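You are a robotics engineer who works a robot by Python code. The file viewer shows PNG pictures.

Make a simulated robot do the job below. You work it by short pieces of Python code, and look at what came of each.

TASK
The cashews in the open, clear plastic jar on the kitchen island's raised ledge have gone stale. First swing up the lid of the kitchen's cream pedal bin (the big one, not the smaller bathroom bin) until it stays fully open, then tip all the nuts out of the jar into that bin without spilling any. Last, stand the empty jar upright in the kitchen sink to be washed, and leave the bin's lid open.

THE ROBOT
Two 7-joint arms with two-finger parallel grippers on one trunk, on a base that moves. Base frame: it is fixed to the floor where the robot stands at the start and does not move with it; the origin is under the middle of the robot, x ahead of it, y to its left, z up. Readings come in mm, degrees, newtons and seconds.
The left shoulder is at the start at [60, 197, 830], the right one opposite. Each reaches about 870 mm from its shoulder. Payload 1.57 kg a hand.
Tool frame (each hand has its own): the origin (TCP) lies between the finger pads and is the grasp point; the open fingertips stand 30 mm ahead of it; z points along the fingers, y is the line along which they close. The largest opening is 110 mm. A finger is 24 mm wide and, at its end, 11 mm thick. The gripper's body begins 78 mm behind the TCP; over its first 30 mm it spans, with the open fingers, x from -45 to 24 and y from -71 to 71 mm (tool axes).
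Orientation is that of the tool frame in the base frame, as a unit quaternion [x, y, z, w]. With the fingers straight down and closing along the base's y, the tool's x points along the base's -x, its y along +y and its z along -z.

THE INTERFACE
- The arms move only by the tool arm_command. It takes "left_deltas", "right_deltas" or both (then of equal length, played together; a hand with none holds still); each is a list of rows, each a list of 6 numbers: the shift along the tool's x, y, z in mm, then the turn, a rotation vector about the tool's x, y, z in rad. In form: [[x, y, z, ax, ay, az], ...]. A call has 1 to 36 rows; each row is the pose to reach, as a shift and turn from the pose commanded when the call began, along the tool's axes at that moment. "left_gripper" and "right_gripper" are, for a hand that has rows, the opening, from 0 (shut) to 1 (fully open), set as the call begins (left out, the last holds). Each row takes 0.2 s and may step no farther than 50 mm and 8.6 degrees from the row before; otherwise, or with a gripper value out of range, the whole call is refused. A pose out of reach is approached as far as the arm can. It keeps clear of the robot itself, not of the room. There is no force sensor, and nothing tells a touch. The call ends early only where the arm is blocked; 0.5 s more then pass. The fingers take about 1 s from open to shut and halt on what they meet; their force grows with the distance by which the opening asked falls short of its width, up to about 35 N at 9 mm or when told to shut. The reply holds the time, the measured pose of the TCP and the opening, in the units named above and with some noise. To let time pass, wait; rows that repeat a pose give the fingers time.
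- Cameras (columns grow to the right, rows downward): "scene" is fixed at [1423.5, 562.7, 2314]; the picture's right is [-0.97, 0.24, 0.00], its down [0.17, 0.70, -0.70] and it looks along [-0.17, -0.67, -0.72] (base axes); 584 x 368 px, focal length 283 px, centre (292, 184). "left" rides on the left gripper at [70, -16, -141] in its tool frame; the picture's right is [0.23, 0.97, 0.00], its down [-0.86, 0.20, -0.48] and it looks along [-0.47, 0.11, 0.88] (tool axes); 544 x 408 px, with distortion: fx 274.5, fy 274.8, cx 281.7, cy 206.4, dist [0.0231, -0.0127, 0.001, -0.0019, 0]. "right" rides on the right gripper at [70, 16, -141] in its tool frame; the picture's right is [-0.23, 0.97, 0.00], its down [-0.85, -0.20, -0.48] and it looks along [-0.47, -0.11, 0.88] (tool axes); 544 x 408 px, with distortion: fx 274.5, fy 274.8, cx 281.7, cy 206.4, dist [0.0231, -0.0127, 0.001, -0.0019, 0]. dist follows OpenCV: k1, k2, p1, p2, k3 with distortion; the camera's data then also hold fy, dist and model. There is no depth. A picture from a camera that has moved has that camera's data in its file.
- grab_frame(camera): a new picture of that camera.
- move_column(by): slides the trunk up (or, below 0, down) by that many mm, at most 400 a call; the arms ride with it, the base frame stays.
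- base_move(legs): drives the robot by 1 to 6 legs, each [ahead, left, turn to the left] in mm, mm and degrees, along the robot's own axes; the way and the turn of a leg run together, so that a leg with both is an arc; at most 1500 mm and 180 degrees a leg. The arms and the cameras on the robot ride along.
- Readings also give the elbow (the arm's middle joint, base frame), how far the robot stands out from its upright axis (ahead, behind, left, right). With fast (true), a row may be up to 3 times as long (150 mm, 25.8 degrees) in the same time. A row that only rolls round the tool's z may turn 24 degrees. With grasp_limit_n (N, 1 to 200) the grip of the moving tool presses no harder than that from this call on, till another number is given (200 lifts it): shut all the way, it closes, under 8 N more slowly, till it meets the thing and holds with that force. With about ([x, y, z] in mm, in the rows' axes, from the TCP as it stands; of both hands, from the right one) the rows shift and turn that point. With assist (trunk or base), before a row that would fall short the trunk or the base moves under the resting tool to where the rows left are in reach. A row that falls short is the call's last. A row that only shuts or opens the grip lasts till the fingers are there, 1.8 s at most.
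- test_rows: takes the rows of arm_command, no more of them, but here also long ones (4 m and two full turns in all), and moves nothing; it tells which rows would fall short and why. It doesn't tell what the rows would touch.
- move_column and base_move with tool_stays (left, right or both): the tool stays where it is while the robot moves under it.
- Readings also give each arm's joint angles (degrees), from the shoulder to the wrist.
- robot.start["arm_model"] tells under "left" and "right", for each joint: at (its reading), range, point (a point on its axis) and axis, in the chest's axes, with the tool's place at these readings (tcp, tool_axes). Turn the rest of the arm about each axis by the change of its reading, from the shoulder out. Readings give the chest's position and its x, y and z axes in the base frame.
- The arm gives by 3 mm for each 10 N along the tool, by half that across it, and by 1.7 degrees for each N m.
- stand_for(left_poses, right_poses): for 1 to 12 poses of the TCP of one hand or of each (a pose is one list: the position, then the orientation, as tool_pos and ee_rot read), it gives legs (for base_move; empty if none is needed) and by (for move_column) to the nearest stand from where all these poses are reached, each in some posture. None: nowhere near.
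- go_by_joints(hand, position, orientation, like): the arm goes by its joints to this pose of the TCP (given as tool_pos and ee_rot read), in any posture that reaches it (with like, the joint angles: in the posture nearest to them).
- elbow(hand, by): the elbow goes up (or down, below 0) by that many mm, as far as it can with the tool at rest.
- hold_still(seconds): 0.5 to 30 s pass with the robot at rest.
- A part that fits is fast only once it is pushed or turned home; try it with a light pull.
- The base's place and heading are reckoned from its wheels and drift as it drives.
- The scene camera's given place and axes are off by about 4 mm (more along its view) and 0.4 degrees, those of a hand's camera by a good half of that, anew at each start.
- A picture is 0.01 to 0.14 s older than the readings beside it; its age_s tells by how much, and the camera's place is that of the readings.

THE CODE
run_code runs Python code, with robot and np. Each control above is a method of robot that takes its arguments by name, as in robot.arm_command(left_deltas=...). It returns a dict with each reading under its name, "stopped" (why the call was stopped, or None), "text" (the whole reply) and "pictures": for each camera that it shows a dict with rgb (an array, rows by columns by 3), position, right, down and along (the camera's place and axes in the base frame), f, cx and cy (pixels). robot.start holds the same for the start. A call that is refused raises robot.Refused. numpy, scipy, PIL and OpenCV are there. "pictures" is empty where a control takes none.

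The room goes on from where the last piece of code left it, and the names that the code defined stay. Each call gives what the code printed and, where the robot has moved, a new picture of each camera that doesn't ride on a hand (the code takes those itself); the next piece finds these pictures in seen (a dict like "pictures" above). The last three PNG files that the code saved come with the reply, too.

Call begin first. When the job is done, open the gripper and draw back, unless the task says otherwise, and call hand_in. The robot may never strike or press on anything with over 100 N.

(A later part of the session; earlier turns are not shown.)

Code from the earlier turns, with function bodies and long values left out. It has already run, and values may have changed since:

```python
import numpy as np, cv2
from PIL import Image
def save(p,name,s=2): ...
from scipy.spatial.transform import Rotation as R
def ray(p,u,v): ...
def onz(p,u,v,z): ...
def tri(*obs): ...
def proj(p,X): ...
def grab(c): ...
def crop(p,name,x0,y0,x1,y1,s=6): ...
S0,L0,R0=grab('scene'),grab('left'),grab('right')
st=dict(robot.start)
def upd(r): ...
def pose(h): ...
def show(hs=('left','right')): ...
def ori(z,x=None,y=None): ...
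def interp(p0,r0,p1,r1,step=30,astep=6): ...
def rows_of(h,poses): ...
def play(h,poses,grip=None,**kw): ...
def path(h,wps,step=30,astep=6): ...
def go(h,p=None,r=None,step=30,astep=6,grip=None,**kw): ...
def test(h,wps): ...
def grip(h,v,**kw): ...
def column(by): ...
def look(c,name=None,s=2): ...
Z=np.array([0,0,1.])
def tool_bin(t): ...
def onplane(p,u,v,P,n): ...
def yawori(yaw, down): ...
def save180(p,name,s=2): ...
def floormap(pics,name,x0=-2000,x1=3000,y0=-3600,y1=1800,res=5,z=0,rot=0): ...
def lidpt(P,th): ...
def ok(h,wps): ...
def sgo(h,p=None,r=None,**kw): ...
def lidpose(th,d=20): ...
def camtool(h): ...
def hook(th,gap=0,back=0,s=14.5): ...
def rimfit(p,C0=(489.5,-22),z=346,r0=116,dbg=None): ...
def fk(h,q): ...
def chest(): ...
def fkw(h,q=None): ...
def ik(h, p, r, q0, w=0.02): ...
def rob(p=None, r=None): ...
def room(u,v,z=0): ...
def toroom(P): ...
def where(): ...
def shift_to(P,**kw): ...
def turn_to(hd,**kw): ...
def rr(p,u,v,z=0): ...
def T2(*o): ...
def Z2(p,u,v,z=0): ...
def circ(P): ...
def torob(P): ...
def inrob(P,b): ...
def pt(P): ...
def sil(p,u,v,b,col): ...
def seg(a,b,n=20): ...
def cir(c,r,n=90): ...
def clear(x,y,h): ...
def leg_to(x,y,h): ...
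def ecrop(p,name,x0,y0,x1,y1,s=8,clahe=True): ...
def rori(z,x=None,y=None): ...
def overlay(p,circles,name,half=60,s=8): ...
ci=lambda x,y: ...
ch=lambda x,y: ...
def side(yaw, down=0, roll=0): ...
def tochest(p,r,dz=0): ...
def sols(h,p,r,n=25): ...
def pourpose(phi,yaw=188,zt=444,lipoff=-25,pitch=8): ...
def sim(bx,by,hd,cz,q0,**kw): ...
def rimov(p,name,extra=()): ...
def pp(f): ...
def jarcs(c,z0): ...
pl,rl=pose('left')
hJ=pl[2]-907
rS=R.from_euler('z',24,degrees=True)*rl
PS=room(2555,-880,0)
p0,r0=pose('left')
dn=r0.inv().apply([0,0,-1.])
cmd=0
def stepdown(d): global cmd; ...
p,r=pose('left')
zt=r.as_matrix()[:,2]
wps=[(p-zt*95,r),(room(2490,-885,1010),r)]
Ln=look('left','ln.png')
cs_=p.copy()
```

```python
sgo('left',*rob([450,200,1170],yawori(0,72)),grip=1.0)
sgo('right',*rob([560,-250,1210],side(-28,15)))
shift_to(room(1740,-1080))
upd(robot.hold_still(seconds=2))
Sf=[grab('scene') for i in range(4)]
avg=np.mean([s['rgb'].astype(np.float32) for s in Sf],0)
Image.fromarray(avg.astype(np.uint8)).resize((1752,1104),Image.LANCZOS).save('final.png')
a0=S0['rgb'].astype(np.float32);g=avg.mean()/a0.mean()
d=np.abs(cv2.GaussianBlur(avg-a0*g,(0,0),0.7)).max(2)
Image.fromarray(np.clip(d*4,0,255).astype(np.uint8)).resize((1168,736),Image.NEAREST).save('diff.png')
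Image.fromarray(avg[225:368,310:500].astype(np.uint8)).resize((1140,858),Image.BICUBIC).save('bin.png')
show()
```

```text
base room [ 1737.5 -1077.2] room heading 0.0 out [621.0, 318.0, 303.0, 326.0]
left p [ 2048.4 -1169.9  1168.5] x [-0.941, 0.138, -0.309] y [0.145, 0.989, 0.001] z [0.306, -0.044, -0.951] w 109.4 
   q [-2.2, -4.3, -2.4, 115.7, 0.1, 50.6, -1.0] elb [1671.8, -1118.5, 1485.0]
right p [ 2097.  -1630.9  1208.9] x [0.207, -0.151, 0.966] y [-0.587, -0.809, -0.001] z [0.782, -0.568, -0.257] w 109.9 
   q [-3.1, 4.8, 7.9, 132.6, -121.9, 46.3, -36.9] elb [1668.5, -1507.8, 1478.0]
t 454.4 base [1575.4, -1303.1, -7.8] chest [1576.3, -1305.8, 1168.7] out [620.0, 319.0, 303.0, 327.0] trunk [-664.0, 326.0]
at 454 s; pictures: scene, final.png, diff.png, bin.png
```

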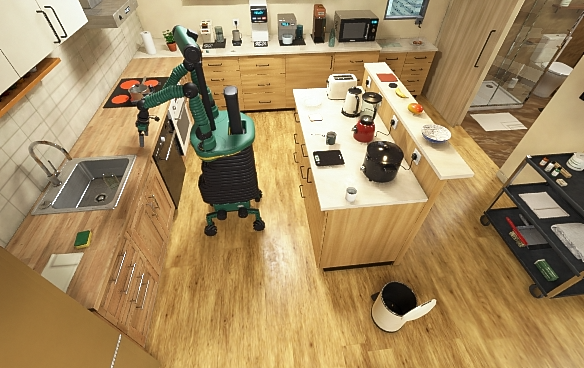

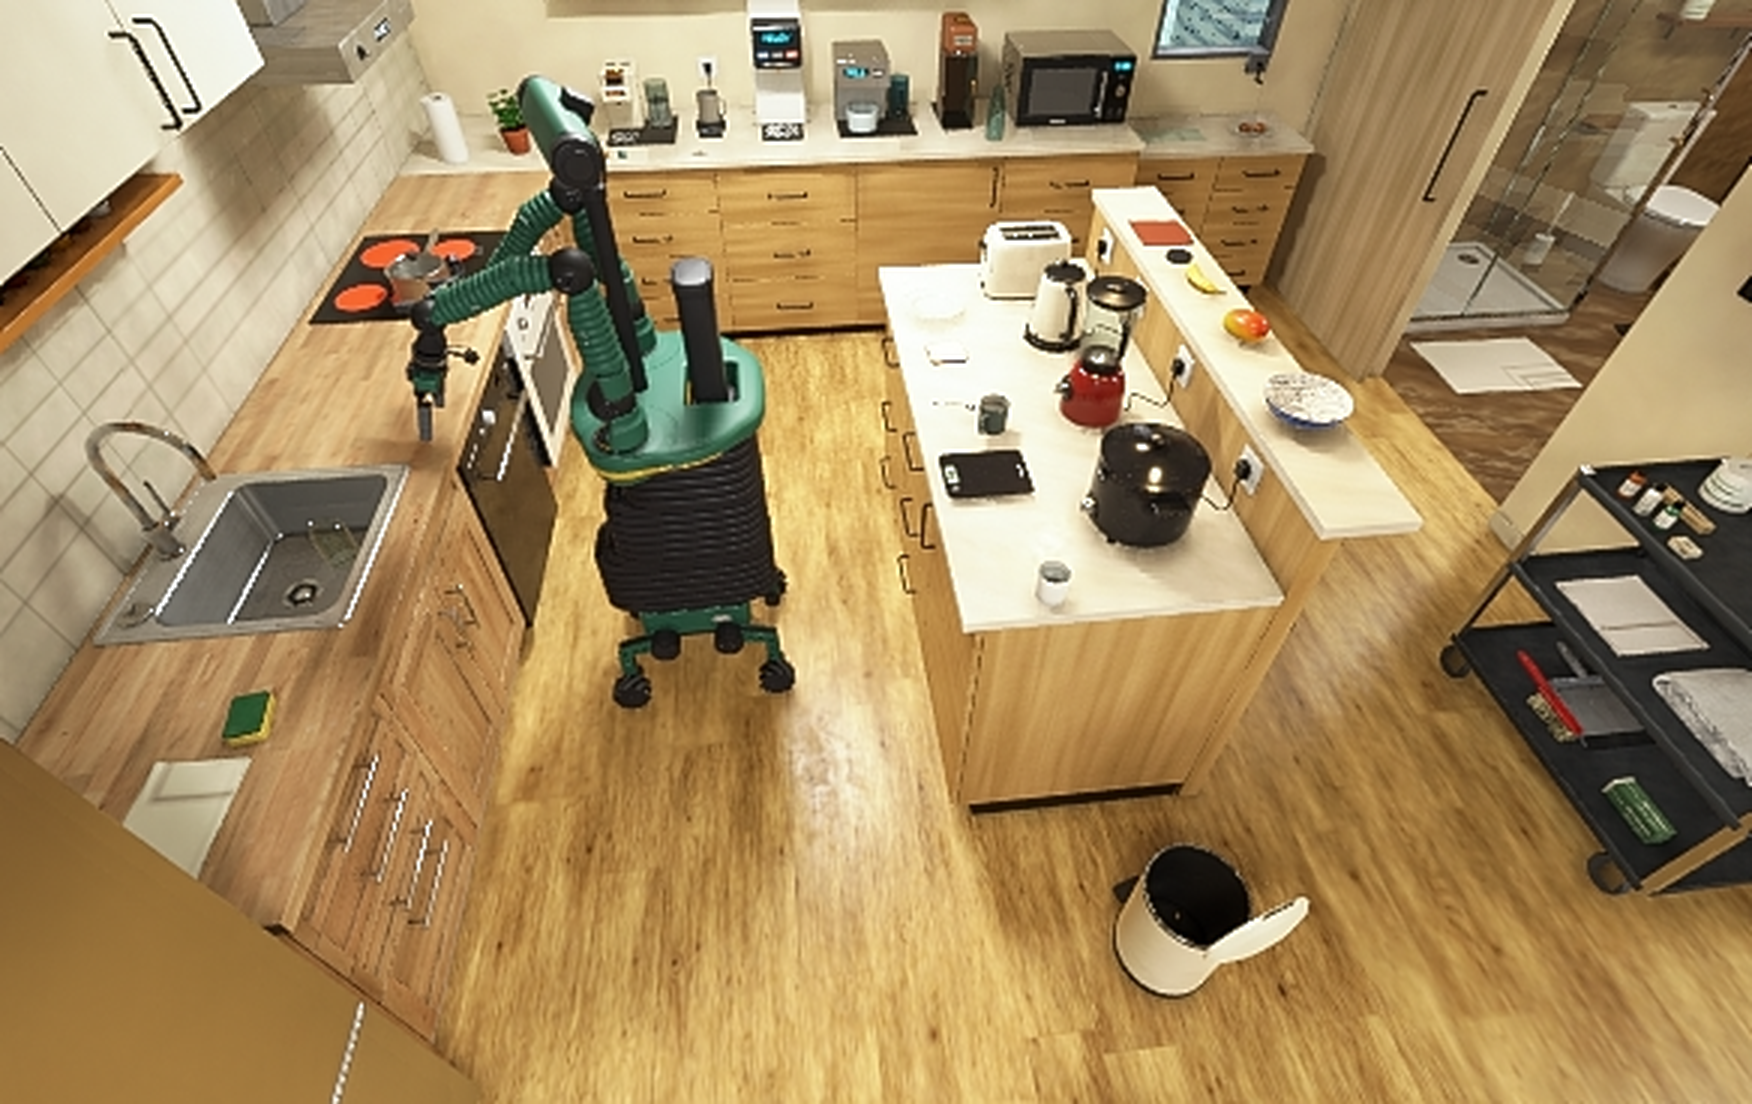

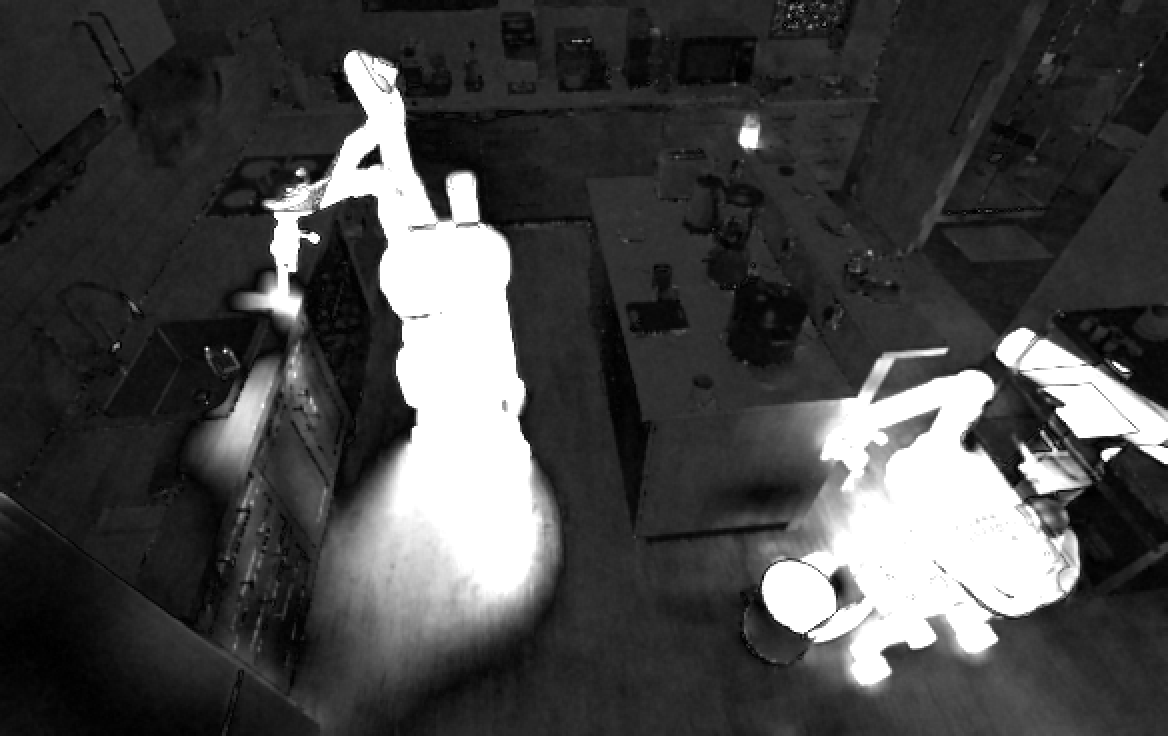

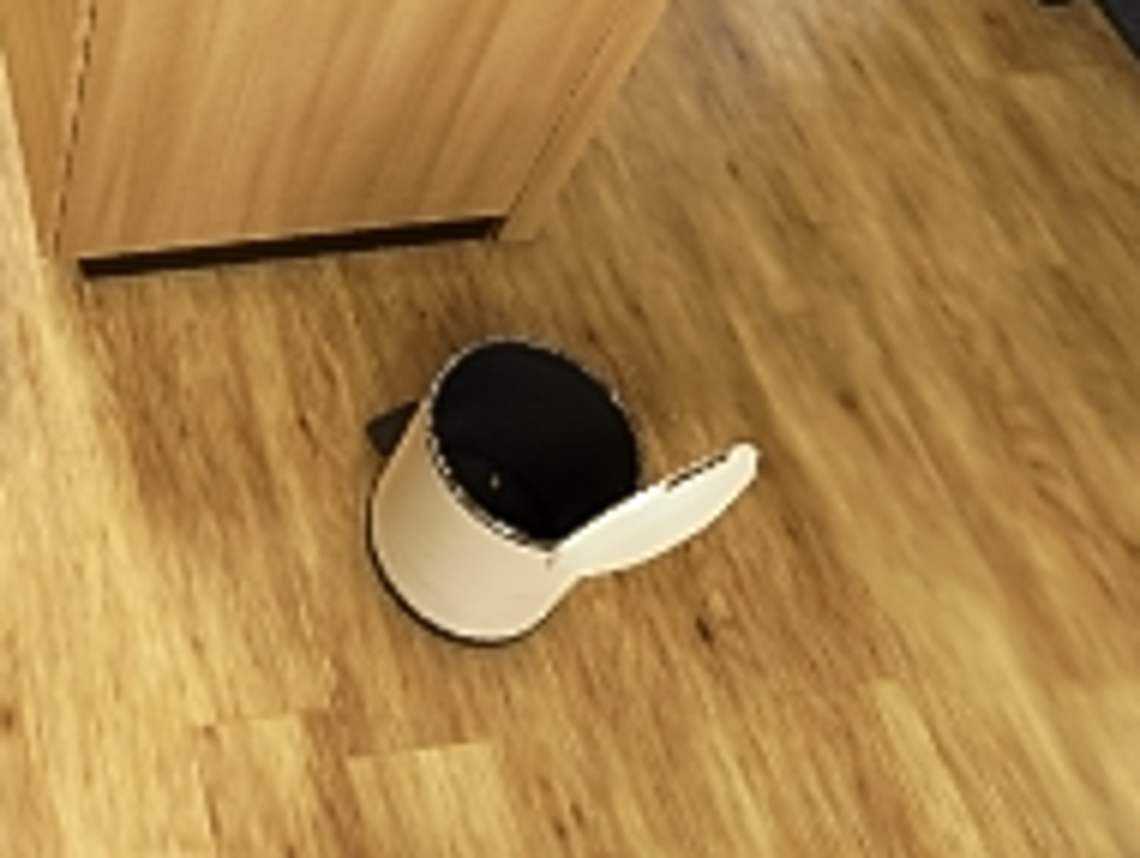

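Request:
hand_in()

```text
Handed in.
```

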